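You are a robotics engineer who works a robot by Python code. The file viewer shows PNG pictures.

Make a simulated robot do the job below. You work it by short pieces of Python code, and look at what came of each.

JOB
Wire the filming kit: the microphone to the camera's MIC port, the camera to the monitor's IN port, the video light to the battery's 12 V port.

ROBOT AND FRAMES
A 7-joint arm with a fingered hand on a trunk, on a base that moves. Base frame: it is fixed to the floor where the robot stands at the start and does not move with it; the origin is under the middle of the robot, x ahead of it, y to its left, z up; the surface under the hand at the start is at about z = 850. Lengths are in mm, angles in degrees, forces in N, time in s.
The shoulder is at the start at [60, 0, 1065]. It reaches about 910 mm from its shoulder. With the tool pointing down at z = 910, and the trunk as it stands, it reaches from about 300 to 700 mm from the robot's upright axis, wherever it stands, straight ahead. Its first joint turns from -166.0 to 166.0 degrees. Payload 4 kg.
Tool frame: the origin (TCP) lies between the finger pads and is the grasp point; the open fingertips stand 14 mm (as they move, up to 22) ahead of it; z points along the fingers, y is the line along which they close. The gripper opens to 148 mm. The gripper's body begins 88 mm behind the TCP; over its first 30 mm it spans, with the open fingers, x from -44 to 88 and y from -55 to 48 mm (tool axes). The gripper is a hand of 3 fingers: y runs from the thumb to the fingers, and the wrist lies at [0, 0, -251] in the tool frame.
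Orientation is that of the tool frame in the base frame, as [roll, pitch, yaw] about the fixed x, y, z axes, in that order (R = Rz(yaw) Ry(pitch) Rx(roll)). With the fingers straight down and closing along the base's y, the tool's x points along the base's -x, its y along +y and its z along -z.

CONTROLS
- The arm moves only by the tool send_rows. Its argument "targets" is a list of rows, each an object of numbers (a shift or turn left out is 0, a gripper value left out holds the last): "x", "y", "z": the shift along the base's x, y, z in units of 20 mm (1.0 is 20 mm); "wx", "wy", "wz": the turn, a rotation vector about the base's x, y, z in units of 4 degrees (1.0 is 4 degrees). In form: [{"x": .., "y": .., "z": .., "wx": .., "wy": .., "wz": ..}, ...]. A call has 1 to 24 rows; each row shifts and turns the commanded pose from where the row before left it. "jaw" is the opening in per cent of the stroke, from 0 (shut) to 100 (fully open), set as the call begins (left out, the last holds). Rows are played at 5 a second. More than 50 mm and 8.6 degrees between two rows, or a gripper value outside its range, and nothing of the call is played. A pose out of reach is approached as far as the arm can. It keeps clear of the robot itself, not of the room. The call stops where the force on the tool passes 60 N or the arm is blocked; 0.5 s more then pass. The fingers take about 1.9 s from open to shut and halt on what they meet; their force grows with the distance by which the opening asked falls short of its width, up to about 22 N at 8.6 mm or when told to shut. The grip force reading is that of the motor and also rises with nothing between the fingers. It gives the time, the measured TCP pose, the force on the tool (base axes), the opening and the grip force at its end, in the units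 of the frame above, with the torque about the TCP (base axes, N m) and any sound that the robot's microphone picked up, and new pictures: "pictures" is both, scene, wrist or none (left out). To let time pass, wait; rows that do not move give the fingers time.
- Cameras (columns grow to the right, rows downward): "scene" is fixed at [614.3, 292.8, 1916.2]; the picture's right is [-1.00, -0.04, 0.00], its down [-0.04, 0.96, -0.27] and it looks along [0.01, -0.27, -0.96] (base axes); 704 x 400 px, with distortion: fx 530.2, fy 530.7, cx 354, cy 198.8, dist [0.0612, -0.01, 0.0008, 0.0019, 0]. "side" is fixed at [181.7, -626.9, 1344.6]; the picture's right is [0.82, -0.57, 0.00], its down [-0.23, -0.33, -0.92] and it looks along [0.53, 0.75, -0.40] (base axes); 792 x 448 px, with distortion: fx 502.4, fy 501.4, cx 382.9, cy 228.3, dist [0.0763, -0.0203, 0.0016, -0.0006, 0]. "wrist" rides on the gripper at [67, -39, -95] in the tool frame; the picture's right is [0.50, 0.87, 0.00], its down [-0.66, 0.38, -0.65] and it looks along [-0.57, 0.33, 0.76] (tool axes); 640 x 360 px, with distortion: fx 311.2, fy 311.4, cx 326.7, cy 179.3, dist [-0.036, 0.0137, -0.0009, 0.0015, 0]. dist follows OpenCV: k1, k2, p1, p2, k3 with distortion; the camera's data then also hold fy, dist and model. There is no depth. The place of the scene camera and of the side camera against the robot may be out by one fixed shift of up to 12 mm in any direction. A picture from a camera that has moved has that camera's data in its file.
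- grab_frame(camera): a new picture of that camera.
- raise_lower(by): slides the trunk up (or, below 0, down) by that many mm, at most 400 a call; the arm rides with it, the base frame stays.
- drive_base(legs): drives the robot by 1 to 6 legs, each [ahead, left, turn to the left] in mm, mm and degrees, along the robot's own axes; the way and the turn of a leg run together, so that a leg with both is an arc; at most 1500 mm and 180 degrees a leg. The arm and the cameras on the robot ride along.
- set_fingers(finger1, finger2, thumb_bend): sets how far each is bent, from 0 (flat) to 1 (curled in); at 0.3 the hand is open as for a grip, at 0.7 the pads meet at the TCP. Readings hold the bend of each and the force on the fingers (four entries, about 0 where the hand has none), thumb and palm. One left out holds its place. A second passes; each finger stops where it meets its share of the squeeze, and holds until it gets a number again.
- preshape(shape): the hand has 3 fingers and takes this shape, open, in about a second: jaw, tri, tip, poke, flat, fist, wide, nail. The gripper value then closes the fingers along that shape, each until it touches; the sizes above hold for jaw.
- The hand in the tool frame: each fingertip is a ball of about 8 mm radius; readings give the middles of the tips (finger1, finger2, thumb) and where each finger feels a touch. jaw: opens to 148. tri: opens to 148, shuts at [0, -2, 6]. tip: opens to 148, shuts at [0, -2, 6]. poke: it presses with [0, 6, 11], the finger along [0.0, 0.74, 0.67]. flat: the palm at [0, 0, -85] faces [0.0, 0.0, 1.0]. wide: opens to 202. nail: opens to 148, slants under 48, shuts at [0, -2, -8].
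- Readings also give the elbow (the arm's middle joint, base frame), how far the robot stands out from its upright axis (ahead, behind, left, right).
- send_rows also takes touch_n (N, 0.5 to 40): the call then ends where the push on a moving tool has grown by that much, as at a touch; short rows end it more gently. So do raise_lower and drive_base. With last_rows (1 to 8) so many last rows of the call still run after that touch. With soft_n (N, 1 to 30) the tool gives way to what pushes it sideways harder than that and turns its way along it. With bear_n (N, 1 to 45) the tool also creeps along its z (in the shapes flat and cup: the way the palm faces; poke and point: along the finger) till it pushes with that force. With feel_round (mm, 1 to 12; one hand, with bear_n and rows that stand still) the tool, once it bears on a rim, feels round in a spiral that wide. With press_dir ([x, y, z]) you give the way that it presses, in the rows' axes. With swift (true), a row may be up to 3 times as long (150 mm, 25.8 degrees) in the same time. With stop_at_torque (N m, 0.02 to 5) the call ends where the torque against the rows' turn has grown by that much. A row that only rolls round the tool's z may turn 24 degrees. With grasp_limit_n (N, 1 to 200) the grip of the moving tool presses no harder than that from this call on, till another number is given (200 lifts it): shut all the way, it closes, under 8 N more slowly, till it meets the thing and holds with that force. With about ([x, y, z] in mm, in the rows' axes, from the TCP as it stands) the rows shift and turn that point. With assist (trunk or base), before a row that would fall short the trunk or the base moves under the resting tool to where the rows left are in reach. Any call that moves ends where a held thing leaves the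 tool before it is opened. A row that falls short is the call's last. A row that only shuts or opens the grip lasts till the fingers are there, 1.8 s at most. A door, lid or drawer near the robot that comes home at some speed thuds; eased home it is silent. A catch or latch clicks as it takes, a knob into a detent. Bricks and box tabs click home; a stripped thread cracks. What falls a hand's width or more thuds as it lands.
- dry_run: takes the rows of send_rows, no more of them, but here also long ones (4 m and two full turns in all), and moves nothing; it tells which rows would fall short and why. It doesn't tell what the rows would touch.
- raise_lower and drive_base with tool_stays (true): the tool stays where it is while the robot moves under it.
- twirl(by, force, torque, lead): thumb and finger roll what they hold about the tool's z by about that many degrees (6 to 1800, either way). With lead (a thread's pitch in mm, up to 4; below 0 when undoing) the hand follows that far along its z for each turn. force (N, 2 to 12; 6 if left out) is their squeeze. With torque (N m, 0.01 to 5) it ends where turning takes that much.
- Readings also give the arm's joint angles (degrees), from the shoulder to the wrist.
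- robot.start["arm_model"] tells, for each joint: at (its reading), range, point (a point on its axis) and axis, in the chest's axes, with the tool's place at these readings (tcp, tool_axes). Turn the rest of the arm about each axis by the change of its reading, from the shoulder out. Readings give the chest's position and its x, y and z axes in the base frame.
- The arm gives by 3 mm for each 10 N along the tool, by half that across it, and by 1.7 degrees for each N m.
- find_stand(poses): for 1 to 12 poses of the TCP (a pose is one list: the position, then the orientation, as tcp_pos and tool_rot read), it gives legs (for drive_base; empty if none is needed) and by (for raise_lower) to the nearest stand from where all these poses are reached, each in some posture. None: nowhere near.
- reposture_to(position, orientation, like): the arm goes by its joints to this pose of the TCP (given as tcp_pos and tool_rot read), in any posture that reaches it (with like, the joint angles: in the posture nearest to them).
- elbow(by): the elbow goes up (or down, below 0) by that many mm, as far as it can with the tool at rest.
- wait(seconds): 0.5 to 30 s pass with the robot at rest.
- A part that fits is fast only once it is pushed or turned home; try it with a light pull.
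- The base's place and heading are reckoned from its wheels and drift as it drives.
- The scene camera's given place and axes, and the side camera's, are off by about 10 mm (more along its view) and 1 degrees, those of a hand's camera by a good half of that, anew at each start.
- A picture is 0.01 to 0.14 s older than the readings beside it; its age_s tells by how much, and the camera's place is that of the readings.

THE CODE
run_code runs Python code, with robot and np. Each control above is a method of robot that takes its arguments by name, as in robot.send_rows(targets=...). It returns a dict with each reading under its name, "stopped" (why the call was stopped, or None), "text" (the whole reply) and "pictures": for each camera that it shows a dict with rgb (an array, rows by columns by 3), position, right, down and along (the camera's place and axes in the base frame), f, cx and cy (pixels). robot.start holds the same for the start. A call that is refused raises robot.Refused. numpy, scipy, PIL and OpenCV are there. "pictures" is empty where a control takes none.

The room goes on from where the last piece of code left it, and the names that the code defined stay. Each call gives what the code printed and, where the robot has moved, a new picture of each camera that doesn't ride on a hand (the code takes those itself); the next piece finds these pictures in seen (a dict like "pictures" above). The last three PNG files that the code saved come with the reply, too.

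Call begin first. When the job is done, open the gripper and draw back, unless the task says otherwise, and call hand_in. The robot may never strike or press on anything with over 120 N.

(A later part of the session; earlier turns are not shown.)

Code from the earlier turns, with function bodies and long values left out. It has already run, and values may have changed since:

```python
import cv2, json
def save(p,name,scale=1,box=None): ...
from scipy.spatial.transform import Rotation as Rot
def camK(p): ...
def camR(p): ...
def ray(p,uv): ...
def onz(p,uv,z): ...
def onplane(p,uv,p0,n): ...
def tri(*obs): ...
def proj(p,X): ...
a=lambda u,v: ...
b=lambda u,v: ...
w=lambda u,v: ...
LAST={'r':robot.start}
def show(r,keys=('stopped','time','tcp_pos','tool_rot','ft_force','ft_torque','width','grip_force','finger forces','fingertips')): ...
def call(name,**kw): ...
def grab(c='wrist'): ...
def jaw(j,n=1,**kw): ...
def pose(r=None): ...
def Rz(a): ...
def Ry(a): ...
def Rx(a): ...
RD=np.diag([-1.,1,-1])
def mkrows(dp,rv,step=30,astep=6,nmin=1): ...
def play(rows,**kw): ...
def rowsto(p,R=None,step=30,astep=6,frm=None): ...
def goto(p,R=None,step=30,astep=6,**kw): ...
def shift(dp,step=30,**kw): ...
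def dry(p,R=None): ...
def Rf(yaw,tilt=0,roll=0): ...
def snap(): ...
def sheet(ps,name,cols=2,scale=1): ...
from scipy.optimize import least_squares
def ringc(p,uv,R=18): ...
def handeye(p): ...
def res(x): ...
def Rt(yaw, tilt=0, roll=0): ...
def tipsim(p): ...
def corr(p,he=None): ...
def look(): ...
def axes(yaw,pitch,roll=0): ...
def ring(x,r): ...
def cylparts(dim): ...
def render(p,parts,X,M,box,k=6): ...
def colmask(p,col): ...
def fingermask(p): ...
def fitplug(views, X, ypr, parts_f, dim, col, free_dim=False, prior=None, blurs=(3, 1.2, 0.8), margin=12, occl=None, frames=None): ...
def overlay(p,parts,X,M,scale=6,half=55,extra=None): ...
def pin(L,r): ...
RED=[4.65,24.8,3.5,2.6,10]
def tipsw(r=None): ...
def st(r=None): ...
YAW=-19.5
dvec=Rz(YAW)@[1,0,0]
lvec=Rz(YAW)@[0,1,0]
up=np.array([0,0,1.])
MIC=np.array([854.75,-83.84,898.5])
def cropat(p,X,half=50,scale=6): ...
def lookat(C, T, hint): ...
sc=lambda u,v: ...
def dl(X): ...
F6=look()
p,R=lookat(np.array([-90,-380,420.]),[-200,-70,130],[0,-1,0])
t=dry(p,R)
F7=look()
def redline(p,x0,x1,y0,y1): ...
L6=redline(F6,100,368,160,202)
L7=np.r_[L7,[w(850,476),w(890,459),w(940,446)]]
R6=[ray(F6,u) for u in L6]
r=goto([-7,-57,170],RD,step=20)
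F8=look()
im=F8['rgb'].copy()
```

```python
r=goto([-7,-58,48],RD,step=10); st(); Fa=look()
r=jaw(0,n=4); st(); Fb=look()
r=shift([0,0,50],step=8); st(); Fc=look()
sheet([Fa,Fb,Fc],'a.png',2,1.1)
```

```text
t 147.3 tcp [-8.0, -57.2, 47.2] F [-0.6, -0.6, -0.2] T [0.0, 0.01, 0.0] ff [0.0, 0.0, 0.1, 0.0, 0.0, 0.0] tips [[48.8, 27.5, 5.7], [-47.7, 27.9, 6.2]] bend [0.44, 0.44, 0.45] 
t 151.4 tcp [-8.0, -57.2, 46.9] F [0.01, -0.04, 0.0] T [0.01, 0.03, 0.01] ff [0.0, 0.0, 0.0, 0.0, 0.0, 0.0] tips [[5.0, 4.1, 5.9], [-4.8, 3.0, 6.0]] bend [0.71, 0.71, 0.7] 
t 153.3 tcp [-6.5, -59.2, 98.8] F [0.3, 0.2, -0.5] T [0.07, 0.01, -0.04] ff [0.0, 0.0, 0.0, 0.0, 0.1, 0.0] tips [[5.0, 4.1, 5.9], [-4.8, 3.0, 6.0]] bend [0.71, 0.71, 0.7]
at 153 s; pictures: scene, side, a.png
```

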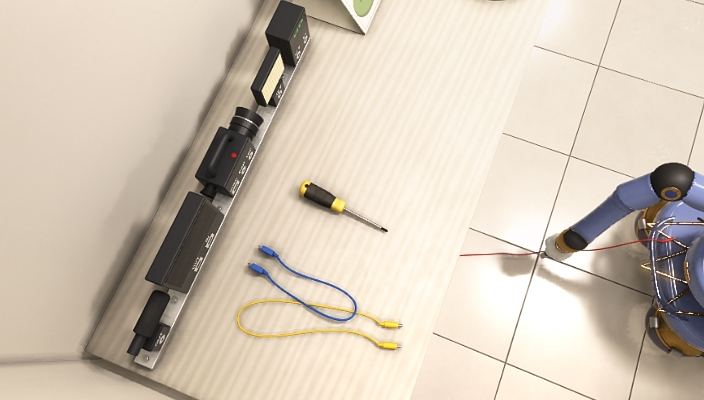

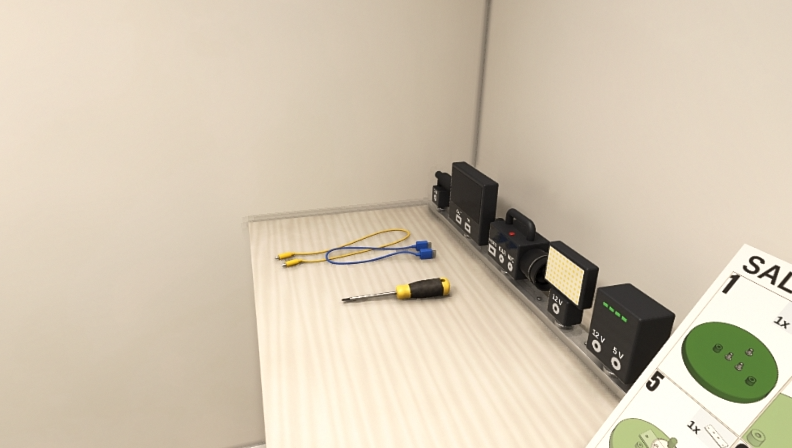

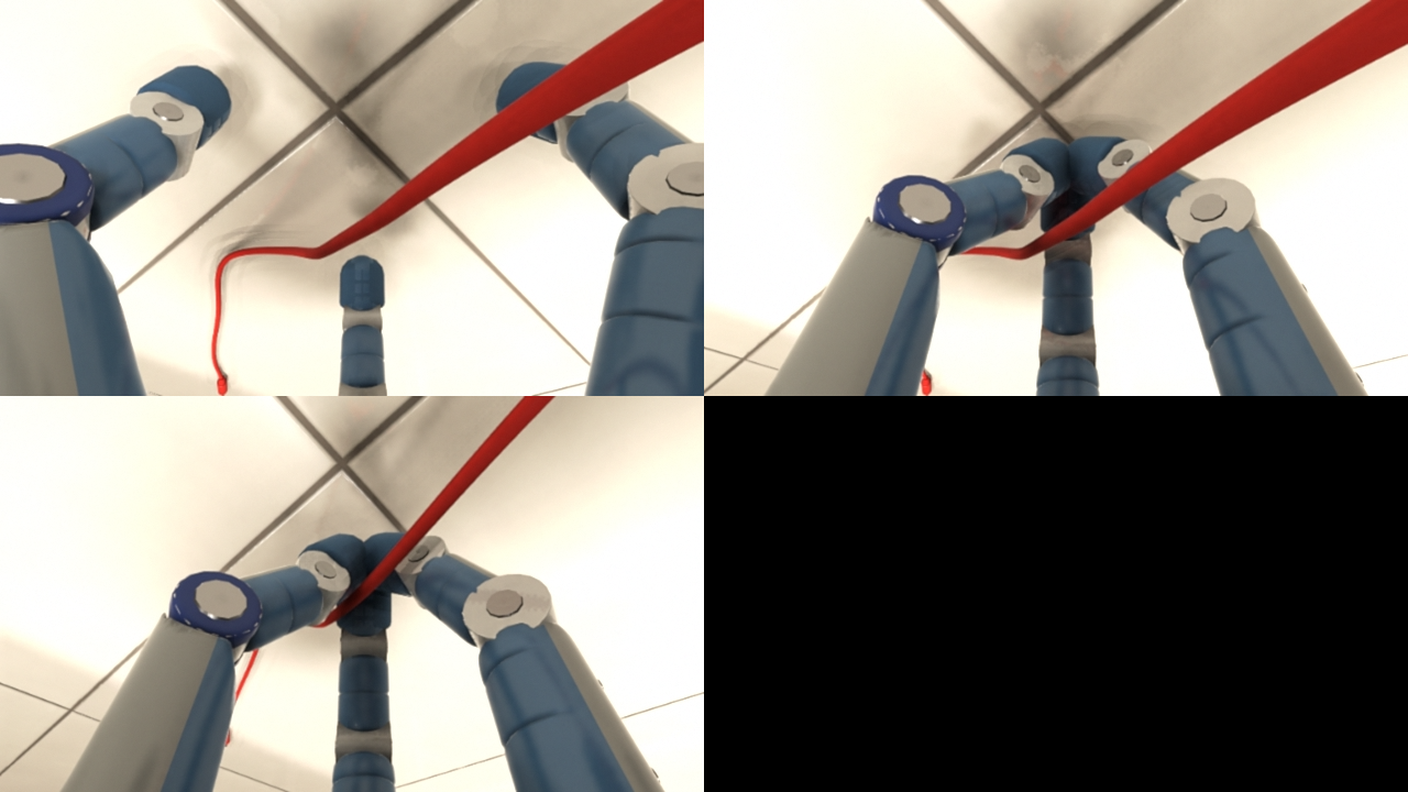

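```python
r=goto([-70,-70,280],RD,step=10); st(); Fa=look(); Sa=grab('scene')
r=goto([-110,-70,430],RD,step=10); st(); Fb=look()
sheet([Fa,Fb],'a.png',2,1.1); sheet([Sa['rgb'][140:380,420:],grab('scene')['rgb'][140:380,420:]],'b.png',2,2.5)
```

```text
t 157.8 tcp [-70.7, -67.2, 279.2] F [0.5, -0.1, -1.1] T [-0.02, -0.01, 0.01] ff [0.0, 0.0, 0.0, 0.0, 0.2, 0.0] tips [[5.0, 4.1, 5.9], [-4.8, 3.0, 6.0]] bend [0.71, 0.71, 0.7] 
t 161.5 tcp [-110.5, -70.8, 428.9] F [0.4, 0.2, -0.5] T [0.01, 0.02, 0.03] ff [0.0, 0.0, 0.0, 0.1, 0.1, 0.0] tips [[5.0, 4.1, 5.9], [-4.8, 3.0, 6.0]] bend [0.71, 0.71, 0.7]
at 162 s; pictures: scene, side, a.png, b.png
```

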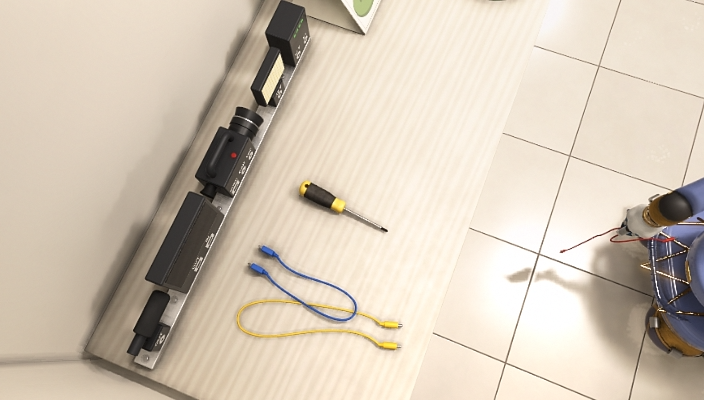

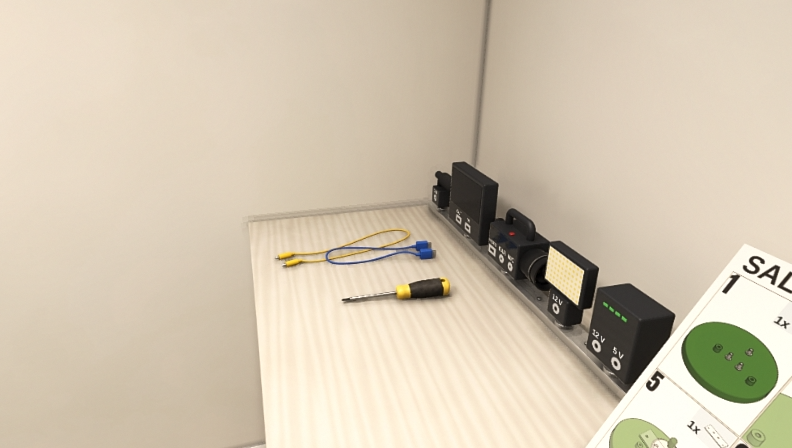

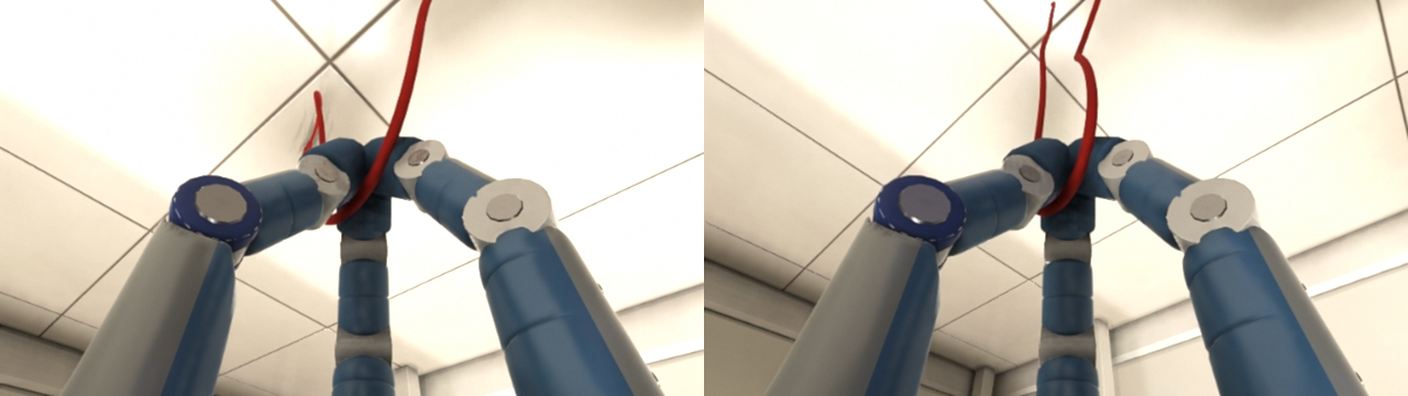

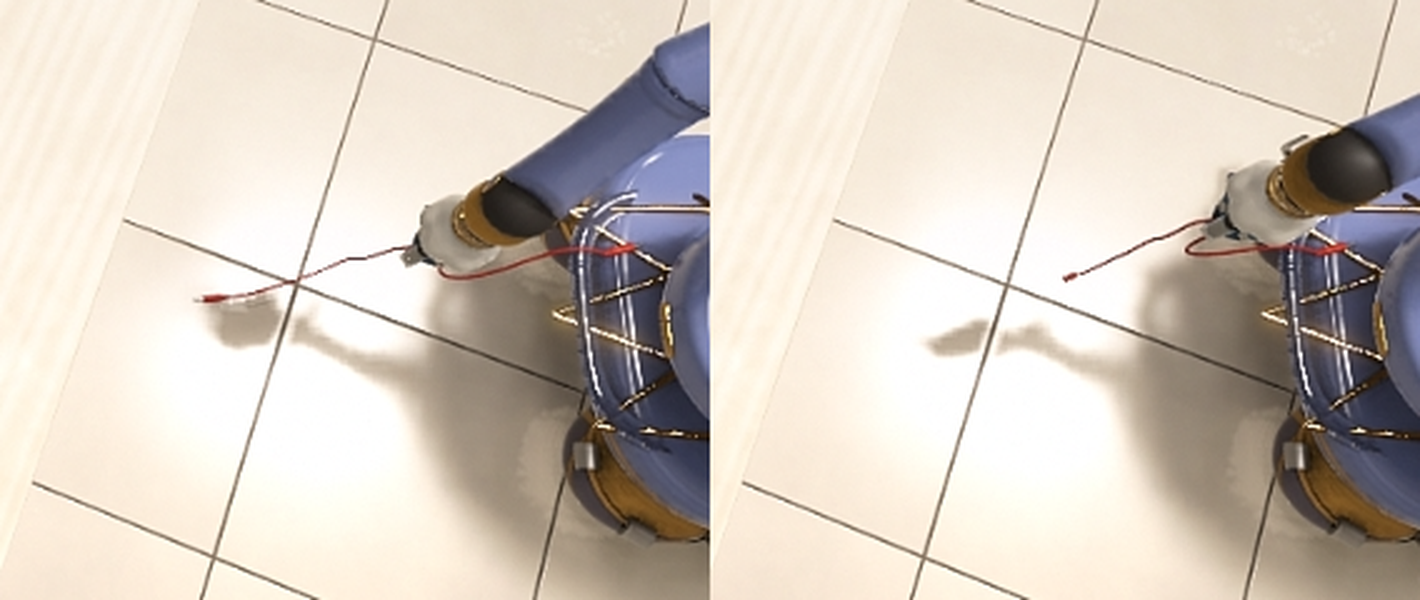

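```python
r=goto([-100,-70,570],RD,step=8); st(); Sa=grab('scene')
r=goto([-100,-70,700],RD,step=8); st(); Fa=look()
r=call('raise_lower',by=200); st(); Fb=look()
sheet([Fa,Fb],'a.png',2,1.1); sheet([Sa['rgb'][100:340,420:],grab('scene')['rgb'][100:340,420:]],'b.png',2,2.5)
```

```text
t 168.7 tcp [-99.9, -70.4, 570.1] F [0.3, -0.2, 0.0] T [-0.02, -0.01, -0.02] ff [0.0, 0.0, 0.0, 0.1, 0.0, 0.0] tips [[5.0, 4.1, 5.9], [-4.8, 3.0, 6.0]] bend [0.71, 0.71, 0.7] 
t 172.5 tcp [-99.8, -70.9, 699.5] F [-0.3, -0.2, -0.9] T [0.0, 0.01, -0.04] ff [0.0, 0.1, 0.0, 0.1, 0.0, 0.1] tips [[5.0, 4.1, 5.9], [-4.8, 3.0, 6.0]] bend [0.71, 0.71, 0.7] 
t 175.5 tcp [-101.3, -69.5, 897.8] F [-1.4, -0.4, -0.4] T [0.0, 0.02, -0.01] ff [0.0, 0.0, 0.1, 0.0, 0.0, 0.0] tips [[5.0, 4.1, 5.9], [-4.8, 3.0, 6.0]] bend [0.71, 0.71, 0.7]
at 176 s; pictures: scene, side, a.png, b.png
```

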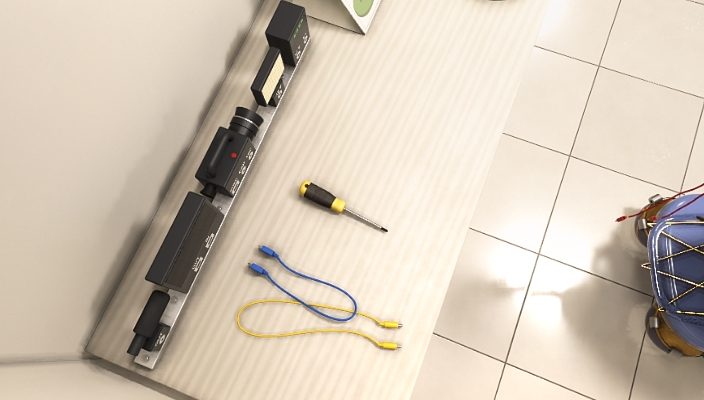

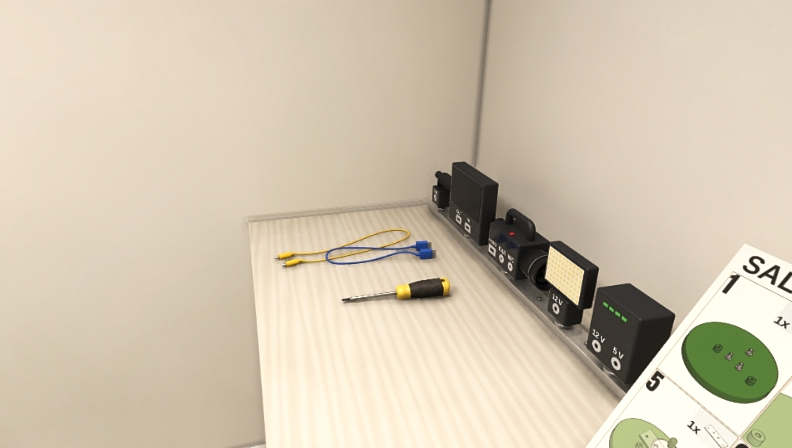

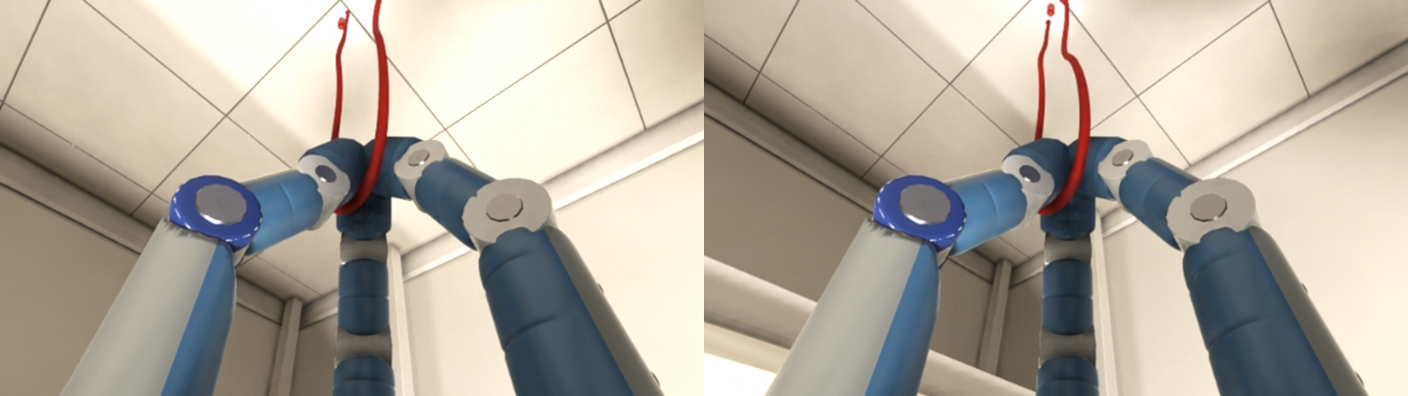

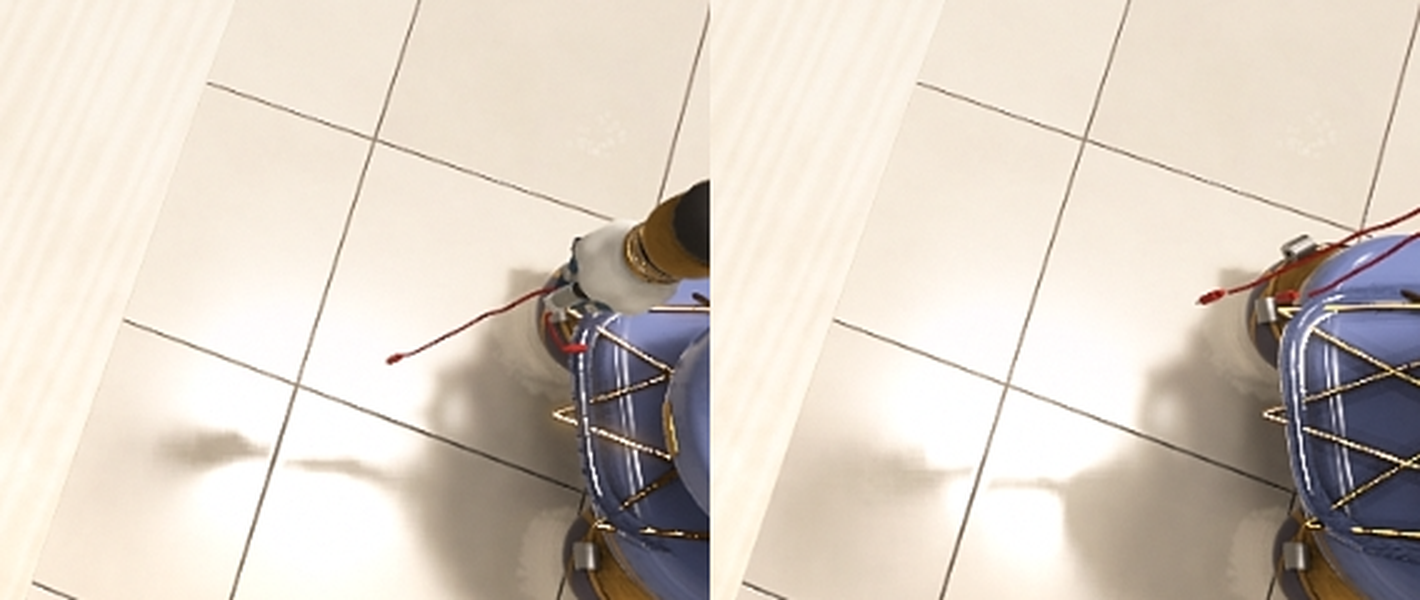

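```python
r=call('raise_lower',by=300); st()
p,R=pose()
r=goto([p[0]+20,-100,1380],Ry(-30)@RD,step=10,astep=2); st(); print(r['joint angles'])
r=call('drive_base',legs=[[300,0,0]]); show(r,('stopped','tcp_pos','robot x, y, heading'))
r=call('wait',seconds=3)
```

```text
t 182.9 tcp [-101.2, -70.7, 1198.6] F [-0.1, 0.6, -1.1] T [0.04, 0.03, 0.04] ff [0.1, 0.1, 0.0, 0.0, 0.0, 0.0] tips [[5.0, 4.1, 5.9], [-4.8, 3.0, 6.0]] bend [0.71, 0.71, 0.7] 
t 187.2 tcp [-80.8, -99.2, 1378.0] F [0.0, -0.2, -0.5] T [0.02, 0.01, -0.01] ff [0.1, 0.0, 0.1, 0.0, 0.0, 0.0] tips [[5.0, 4.1, 5.9], [-4.8, 3.0, 6.0]] bend [0.71, 0.71, 0.7] 
[120.9, 30.4, 135.7, 90.1, -27.6, 81.8, -79.7]
stopped: None; tcp_pos: [219.7, -93.8, 1378.5]; robot x, y, heading: [-199.9, 0.2, 0.6]
at 193 s; pictures: scene, side
```

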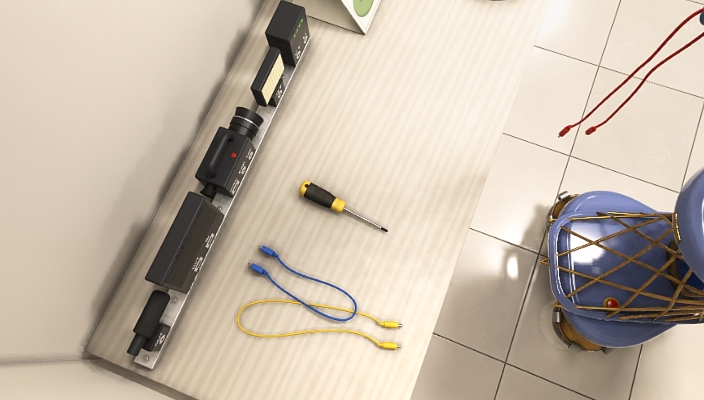

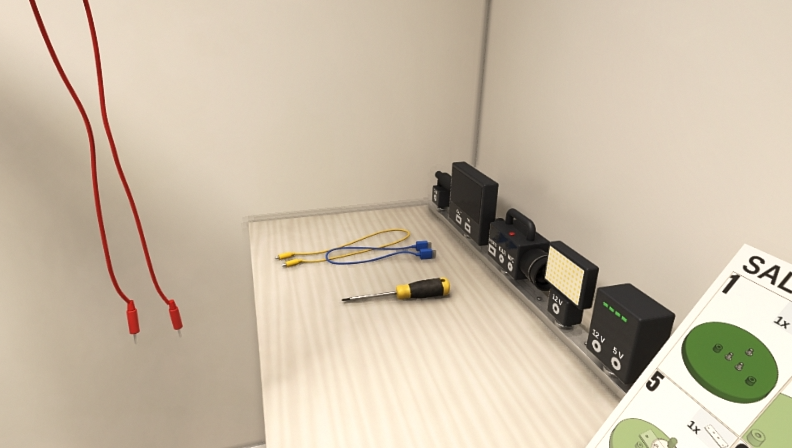

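```python
print(tri((seen['scene'],(560,135)),(seen['side'],(179,337))),tri((seen['scene'],(587,134)),(seen['side'],(135,345))))
print(LAST['r']['elbow'])
r=call('drive_base',legs=[[200,-2,-0.6]]); show(r,('stopped','tcp_pos','robot x, y, heading','elbow','joint angles'))
def DL(d,l,z): return d*dvec+l*lvec+z*up
print(DL(700,-20,1260),DL(450,150,880))
print(dry(DL(700,-20,1260),Ry(-45)@RD))
```

```text
(array([ 261.2,  -97.6, 1003.4]), array([7.7, 7.7])) (array([ 217.3,  -97.1, 1011.8]), array([8.1, 8.1]))
[-193.8, -137.9, 1445.6]
stopped: None; tcp_pos: [420.6, -96.6, 1378.5]; robot x, y, heading: [5.2, 4.5, 0.2]; elbow: [7.3, -137.6, 1447.9]; joint angles: [120.9, 30.4, 135.8, 90.1, -27.6, 81.8, -79.7]
[ 653.2 -252.5 1260. ] [474.3  -8.8 880. ]
every row is in reach
fingertips at the last pose, as now bent (base frame): [[653.0, -250.0, 1253.0], [660.0, -251.0, 1260.0], [657.0, -259.0, 1256.0]]
at 198 s; pictures: scene, side
```

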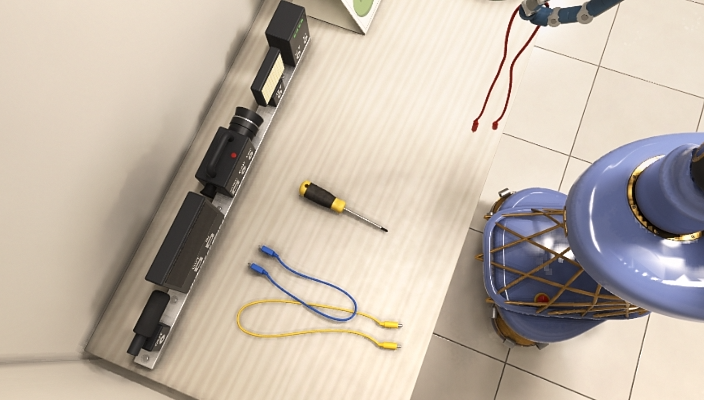

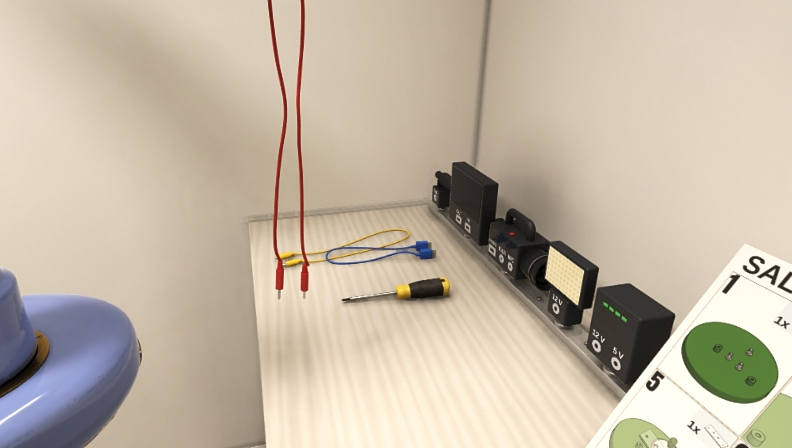

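```python
r=goto([560,-170,1300],Rt(-50,35),step=8,astep=2); st(); print(r['joint angles'])
r=goto([700,-250,1250],step=8); r=call('wait',seconds=3); st()
Da=grab('side')
u=Rz(-50)@[-1,0,0]
r=shift(u*0+[0,0,-26],step=4)
r=shift(u*60+[0,0,-40],step=5); st(); Db=grab('side')
r=shift(u*100+[0,0,-105],step=8); st(); Dc=grab('side')
sheet([Da,Db,Dc],'a.png',2,1)
```

```text
t 207.6 tcp [560.2, -171.0, 1300.5] F [0.0, -0.2, -1.2] T [0.03, -0.04, -0.01] ff [0.0, 0.0, 0.1, 0.0, 0.0, 0.1] tips [[5.0, 4.1, 5.9], [-4.6, 3.5, 6.0]] bend [0.71, 0.71, 0.7] 
[66.1, 22.2, 78.8, 82.0, -52.9, 76.4, -116.4]
t 215.4 tcp [701.1, -249.6, 1248.9] F [-0.09, 0.05, -0.4] T [0.01, -0.01, -0.01] ff [0.1, 0.0, 0.0, 0.1, 0.0, 0.0] tips [[5.0, 4.1, 5.9], [-4.6, 3.5, 6.0]] bend [0.71, 0.71, 0.7] 
t 220.5 tcp [662.1, -203.4, 1184.0] F [-1.4, 0.7, -0.1] T [0.04, 0.0, -0.04] ff [0.1, 0.1, 0.1, 0.0, 0.1, 0.0] tips [[5.0, 4.1, 5.9], [-4.6, 3.5, 6.0]] bend [0.71, 0.71, 0.7] 
t 224.8 tcp [598.8, -127.4, 1079.2] F [0.2, -0.2, -0.3] T [0.0, -0.03, -0.03] ff [0.0, 0.0, 0.0, 0.1, 0.1, 0.2] tips [[5.0, 4.1, 5.9], [-4.6, 3.5, 6.0]] bend [0.71, 0.71, 0.7]
at 225 s; pictures: scene, side, a.png
```

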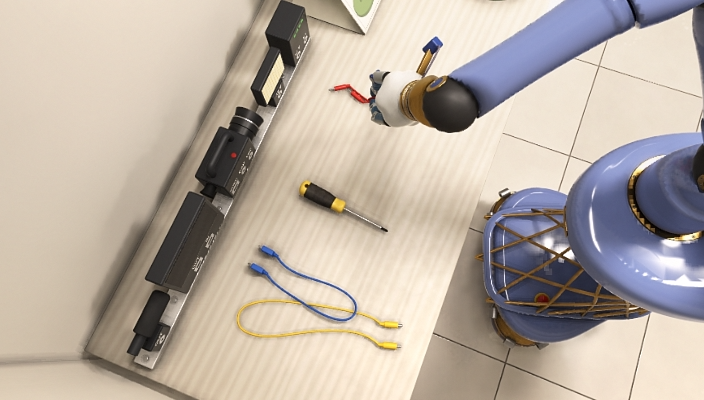

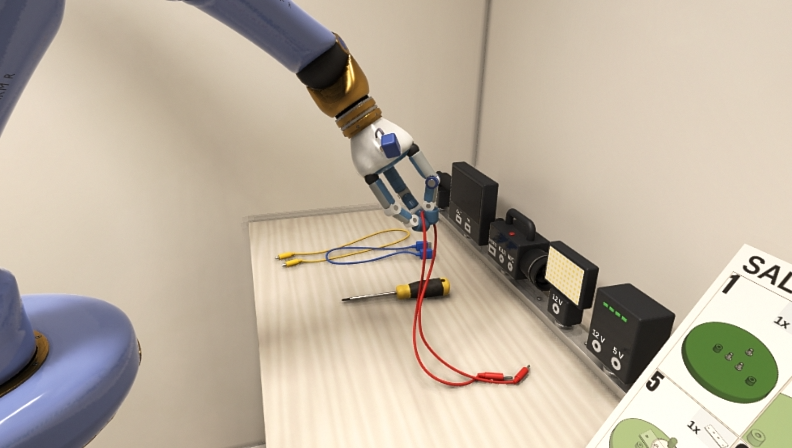

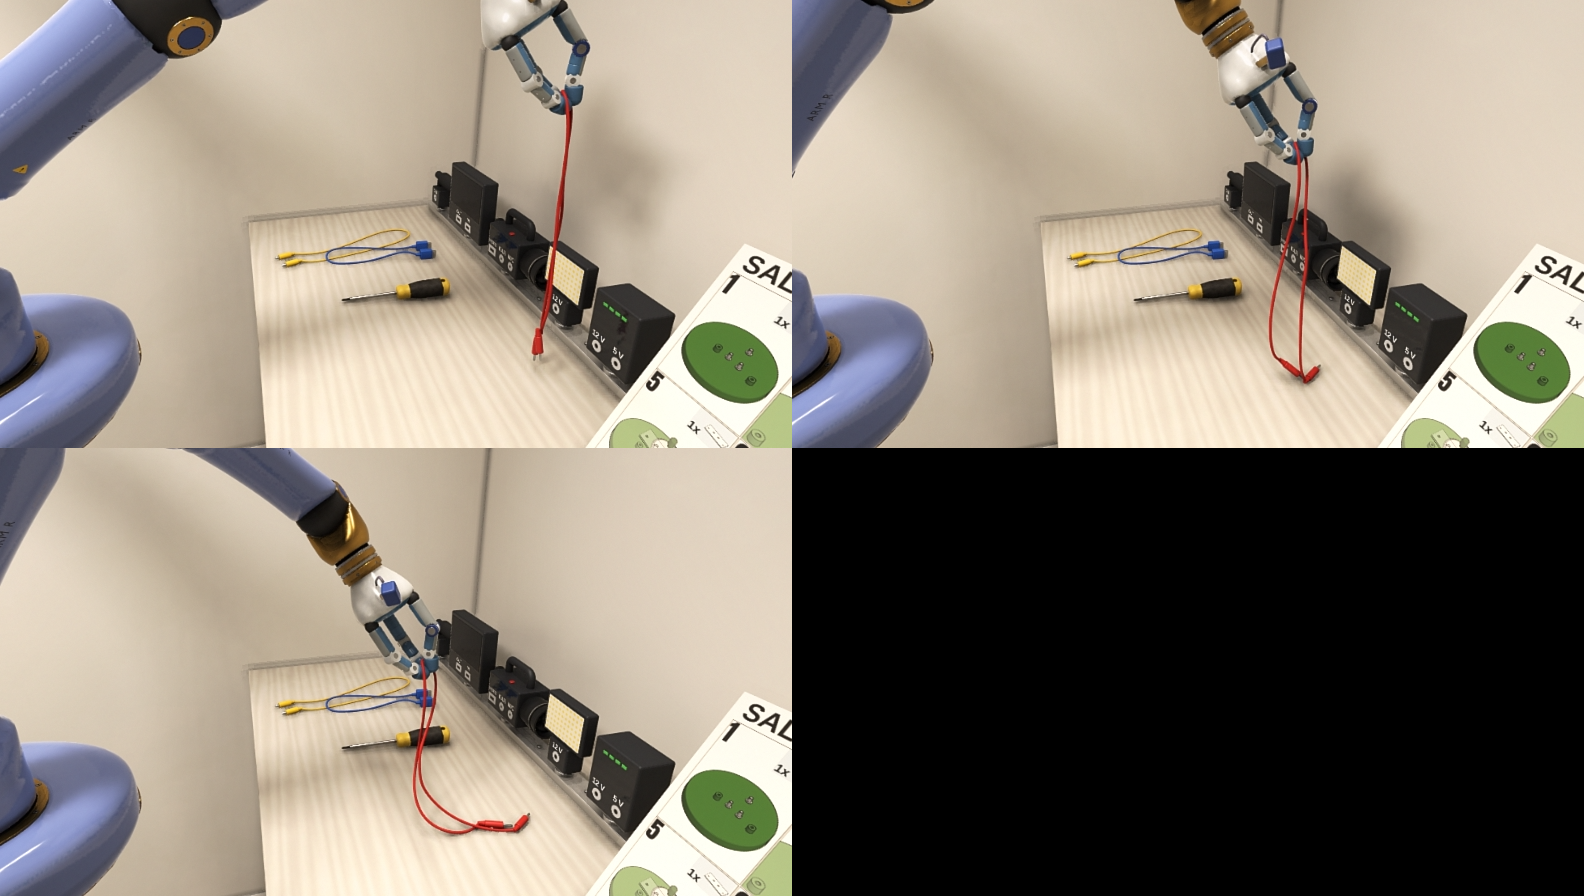

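```python
r=goto([535,-55,975],Rt(-50,20),step=8,astep=2); st()
r=goto([485,0,885],Rt(-50,0),step=8,astep=2); st(); print(r['joint angles']); Da=grab('side')
r=shift([0,0,-12],step=3)
r=jaw(25,n=3); r=jaw(40,n=3); Db=grab('side'); Fa=look()
save(Fa,'b.png',1.5); sheet([Da,Db],'a.png',2,1)
```

```text
t 228.8 tcp [534.3, -55.6, 975.9] F [0.6, -0.3, 0.9] T [0.01, 0.01, -0.02] ff [0.0, 0.0, 0.1, 0.1, 0.0, 0.1] tips [[5.0, 4.1, 5.9], [-4.8, 3.2, 5.5]] bend [0.71, 0.71, 0.7] 
t 232.1 tcp [483.8, 0.1, 883.6] F [-0.4, 0.0, -0.3] T [0.02, 0.01, -0.03] ff [0.0, 0.1, 0.1, 0.0, 0.1, 0.0] tips [[5.0, 4.1, 5.9], [-4.8, 3.2, 5.5]] bend [0.71, 0.71, 0.7] 
[45.8, 56.2, 60.0, 113.5, -64.3, 53.1, -80.0]
at 236 s; pictures: scene, side, b.png, a.png
```

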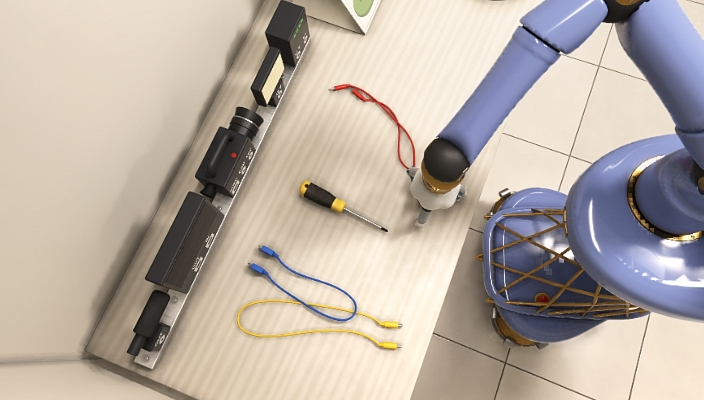

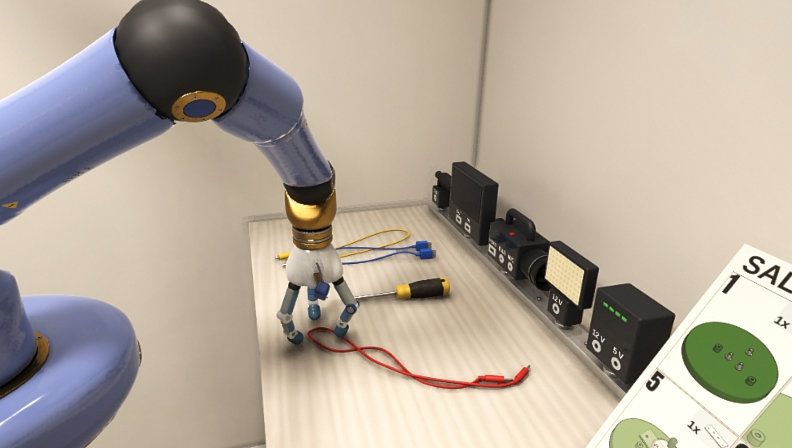

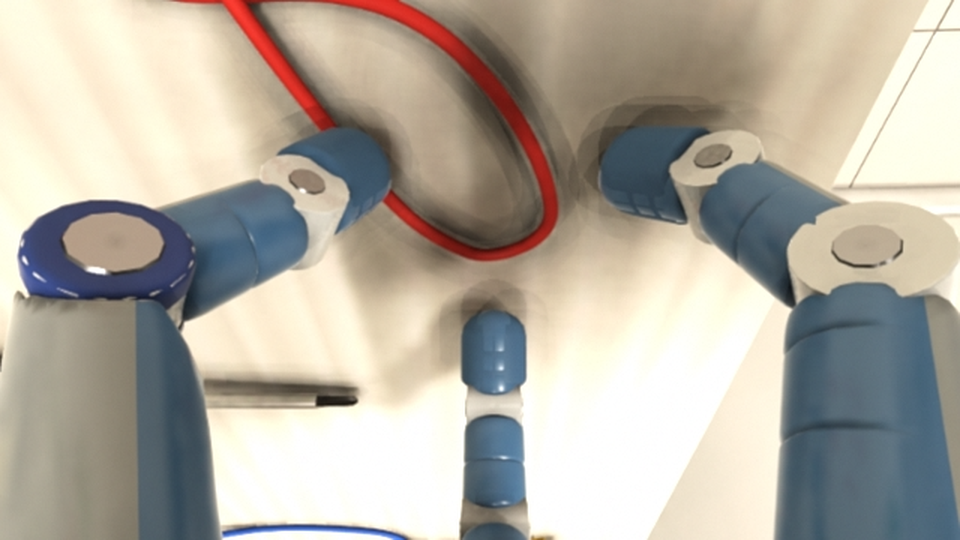

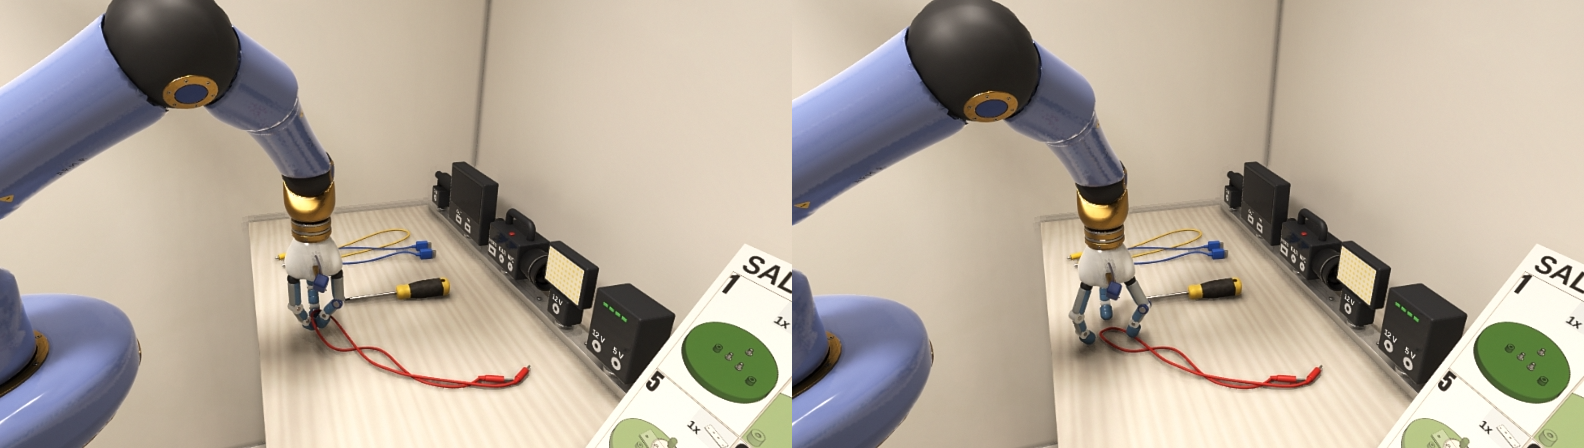

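```python
r=shift([0,0,70],step=10); r=jaw(100)
r=goto([560,-130,960],Rf(0,-20),step=25); Fa=look()
r=goto([660,-250,930],Rf(20,-20),step=25); Fb=look(); print(r['joint angles'],r['elbow'])
save(Fa,'a.png',2); save(Fb,'b.png',2)
```

```text
off by [-43.4  52.8  13.7]
[20.9, 82.0, 44.6, 14.3, -51.9, 105.9, -83.5] [388.0, -93.4, 1169.1]
at 244 s; pictures: scene, side, a.png, b.png
```

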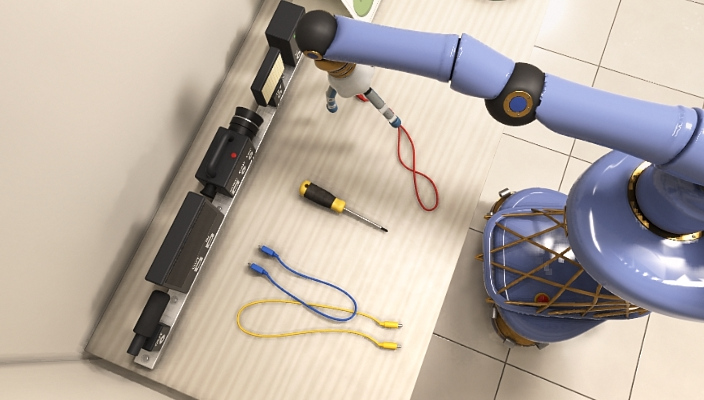

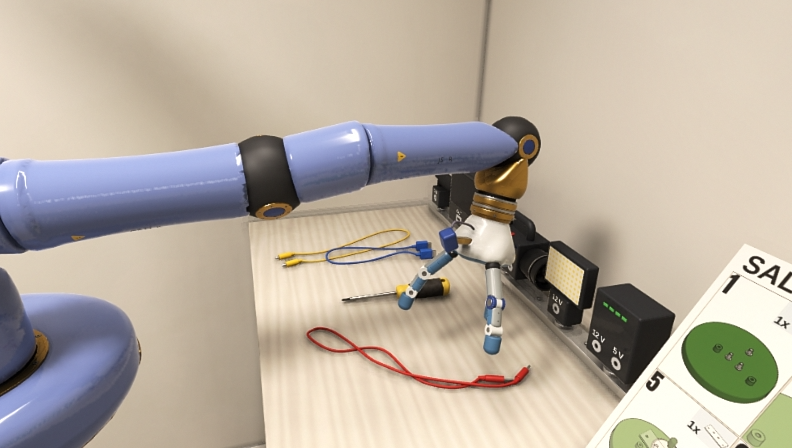

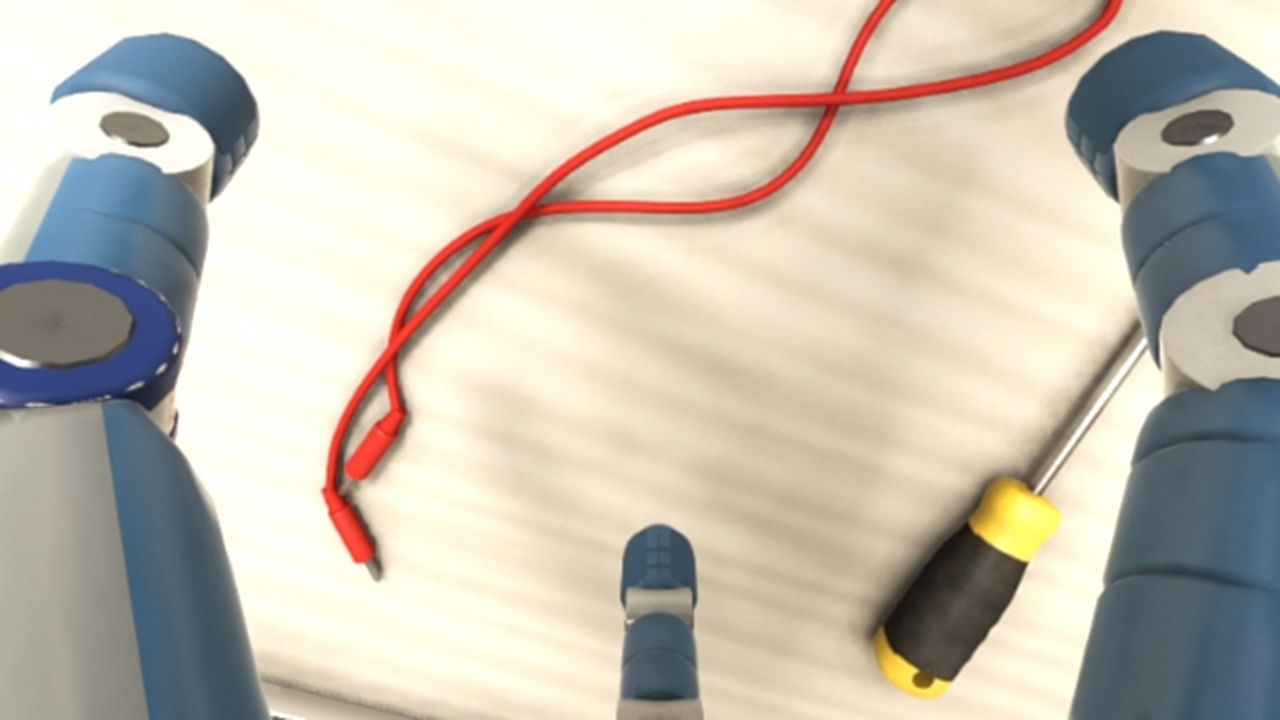

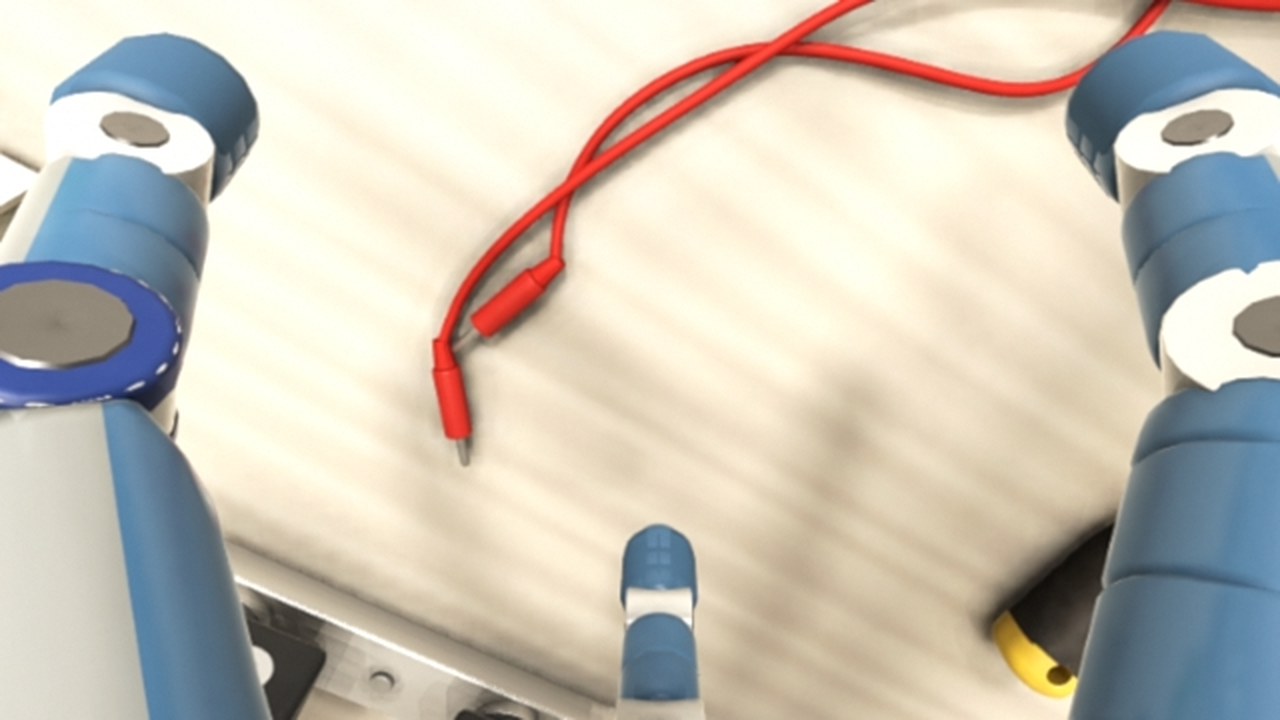

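```python
def goto(p,R=None,step=30,astep=6,check=True,**kw):
    if check:
        t=robot.dry_run(targets=rowsto(p,R,60,12)[:24])['text']
        if not t.startswith('every'): print('DRY:',t); raise RuntimeError('not in reach')
    r=play(rowsto(p,R,step,astep),**kw)
    p1,R1=pose(); e=np.linalg.norm(p1-p)
    if e>4: print('off by',p1-np.array(p))
    if r['stopped'] and not kw.get('touch_n'): raise RuntimeError(r['stopped'])
    return r
f=onz(Fb,w(458,436),855); e=onz(Fb,w(443,342),855); print(f,e,np.degrees(np.arctan2(*(f-e)[1::-1])))
xa,_=fitplug([Fa,Fb],f,[np.degrees(np.arctan2(*(f-e)[1::-1])),0],cylparts,RED,'red'); print(xa)
r=goto([560,-150,1000],Rf(10,0),step=25)
r=call('raise_lower',by=-90); print(r['tcp_pos'],r['joint angles'])
r=shift([0,0,60])
print(dry(xa[:3]+[-15,0,60],Rt(xa[3],50)))
```

```text
[ 697.2 -255.3  855. ] [ 662.1 -263.5  855. ] 13.108776046390712
[ 692.9 -254.   860.    17.9    6.3]
[559.5, -150.5, 909.8] [52.4, 49.9, 57.4, 86.2, -43.6, 68.5, -57.6]
would fall short: row 4 (row 4: joint 7 at its end (1 is at the shoulder); short by 14.0 mm and 11.0 degrees; another posture of the arm reaches the last pose; with assist the robot looks for a place from which the rows are in reach)
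fingertips at the last pose, as now bent (base frame): [[679.0, -329.0, 885.0], [635.0, -194.0, 885.0], [732.0, -237.0, 979.0]]
at 248 s; pictures: scene, side
```

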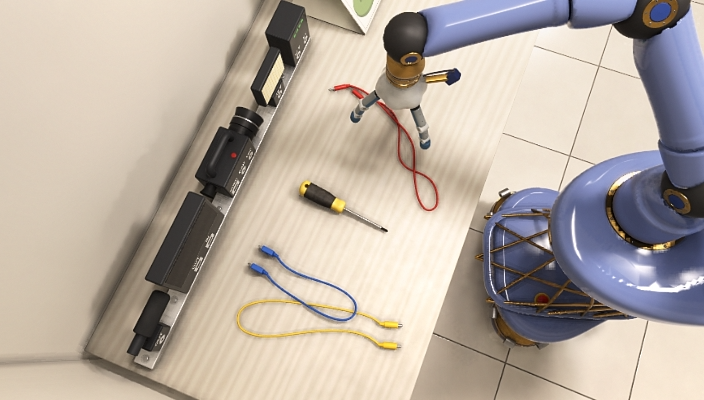

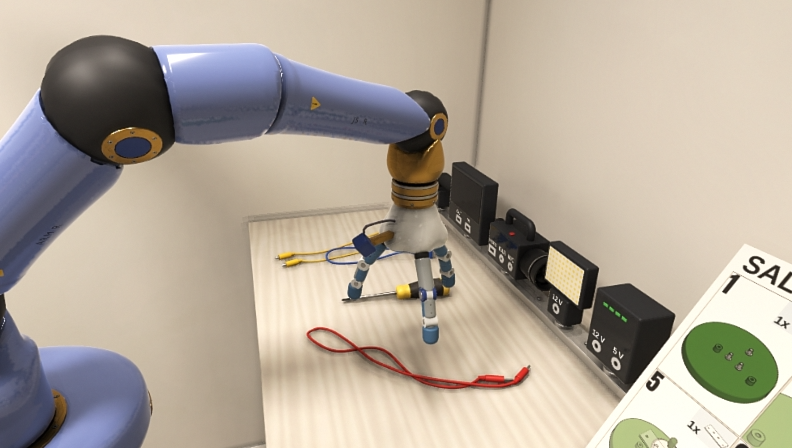

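```python
AM=robot.start['arm_model']; AQ=np.array(AM['at']); AP=np.array(AM['point']); AA=np.array(AM['axis']); AA/=np.linalg.norm(AA,axis=1)[:,None]; RNG=np.array(AM['range'])
TA=np.array(AM['tool_axes']).T
def fk(q):
    R=np.eye(3);t=np.zeros(3); pts=[]
    for i in range(7):
        pts.append(R@AP[i]+t)
        Ri=Rot.from_rotvec(AA[i]*(q[i]-AQ[i]),degrees=True).as_matrix(); ti=AP[i]-Ri@AP[i]
        t=R@ti+t; R=R@Ri
    return R@np.array(AM['tcp'])+t,R@TA,np.array(pts)
q=np.array(LAST['r']['joint angles']); print(fk(q)[0]+LAST['r']['chest position'],LAST['r']['tcp_pos'])
def ik(p,R,chest,q0,head=0,j3=None):
    H=Rz(head); pl=H.T@(np.array(p)-chest); Rl=H.T@R
    def f(q):
        a,b,_=fk(q); return np.r_[a-pl,3*Rot.from_matrix(b@Rl.T).as_rotvec(degrees=True),(q-q0)*0.003,0 if j3 is None else (q[2]-j3)*.3]
    s=least_squares(f,q0,bounds=(np.r_[RNG[:6,0],-400],np.r_[RNG[:6,1],400])); return s.x,np.linalg.norm(s.fun[:6]),H@fk(s.x)[2][3]+chest
q0=np.array([30,40,30,90,-50,40,-140.])
for base in ([0,0],[-70,-190]):
  for nm,p,R in [('pick',[680,-258,868],Rt(15,50)),('MIC',MIC-20*dvec+[0,0,10],Rt(YAW,50)),('MIC-80',MIC-100*dvec+[0,0,10],Rt(YAW,50))]:
    for j3 in (10,30,50):
        print(base,nm,*ik(p,R,np.r_[base,1064],q0,0,j3))
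```

```text
[ 559.5 -152.6  971.2] [559.8, -150.3, 969.9]
[0, 0] pick [  42.    52.3   10.    85.7 -104.2  -31.  -117.3] 0.0009149155322843156 [ 278.7 -188.3 1241.5]
[0, 0] pick [  54.8   56.1   30.    85.7 -126.5  -20.6 -106. ] 0.0016826482828809217 [ 246.  -232.6 1225.5]
[0, 0] pick [  64.    62.3   45.8   85.8 -164.   -14.5  -78. ] 0.18319473564659702 [ 219.4 -267.  1198.3]
[0, 0] MIC [   6.5   57.9   10.    65.4  -71.7   20.5 -104.1] 0.000838248199015262 [ 362.9  -28.4 1212.8]
[0, 0] MIC [  16.6   61.    30.    65.4  -89.6   30.  -100.5] 0.000772466928230393 [ 362.1  -71.2 1199.5]
[0, 0] MIC [  25.2   67.5   50.    65.4 -103.9   40.4 -102.6] 0.0006441854137370733 [ 361.5 -111.1 1171.1]
[0, 0] MIC-80 [   5.4   46.    10.    89.7 -103.2   21.3  -67.6] 0.0018498116926475405 [ 326.6  -18.9 1272. ]
[0, 0] MIC-80 [  18.7   49.6   30.    89.7 -108.    31.8  -74.2] 0.001208356729386596 [ 328.2  -71.8 1258.1]
[0, 0] MIC-80 [  30.5   57.6   50.    89.7 -114.5   43.8  -81.7] 0.0008702575437849601 [ 330.  -126.8 1224.5]
[-70, -190] pick [  20.1   50.5   10.    89.8  -75.6  -16.7 -130.1] 0.0006868672573434954 [ 257.6 -281.  1250.7]
[-70, -190] pick [  33.4   54.4   30.    89.8  -68.3   -5.4 -149.1] 0.0005350770506520362 [ 243.7 -335.8 1234.7]
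[-70, -190] pick [  45.2   62.8   50.    89.8   73.9   -8.6 -304.8] 0.010597953291937074 [ 228.3 -390.8 1196.9]
[-70, -190] MIC [ -13.3   84.2   10.    12.6  -48.5   41.9 -126.8] 16.158740393491083 [ 318.  -106.  1062.2]
[-70, -190] MIC [ -11.3   85.    30.    12.6  -69.6   43.8 -125.1] 16.156930162248315 [ 318.  -106.  1062.2]
[-70, -190] MIC [  -9.6   86.3   50.    12.6  -89.8   46.  -124.6] 16.15576615948216 [ 318.  -106.  1062.2]
[-70, -190] MIC-80 [-14.7  64.   10.   52.8 -67.7  38.3 -97.9] 0.00041355613184026 [ 296.2 -103.1 1179.6]
[-70, -190] MIC-80 [ -6.5  66.7  30.   52.8 -86.1  46.3 -95.1] 0.00046027797055073883 [ 307.6 -135.7 1168.2]
[-70, -190] MIC-80 [   0.5   72.2   50.    52.8 -103.    55.1  -96. ] 0.0004834654191466376 [ 317.8 -164.8 1145. ]
at 248 s; pictures: none, as the robot has not moved
```

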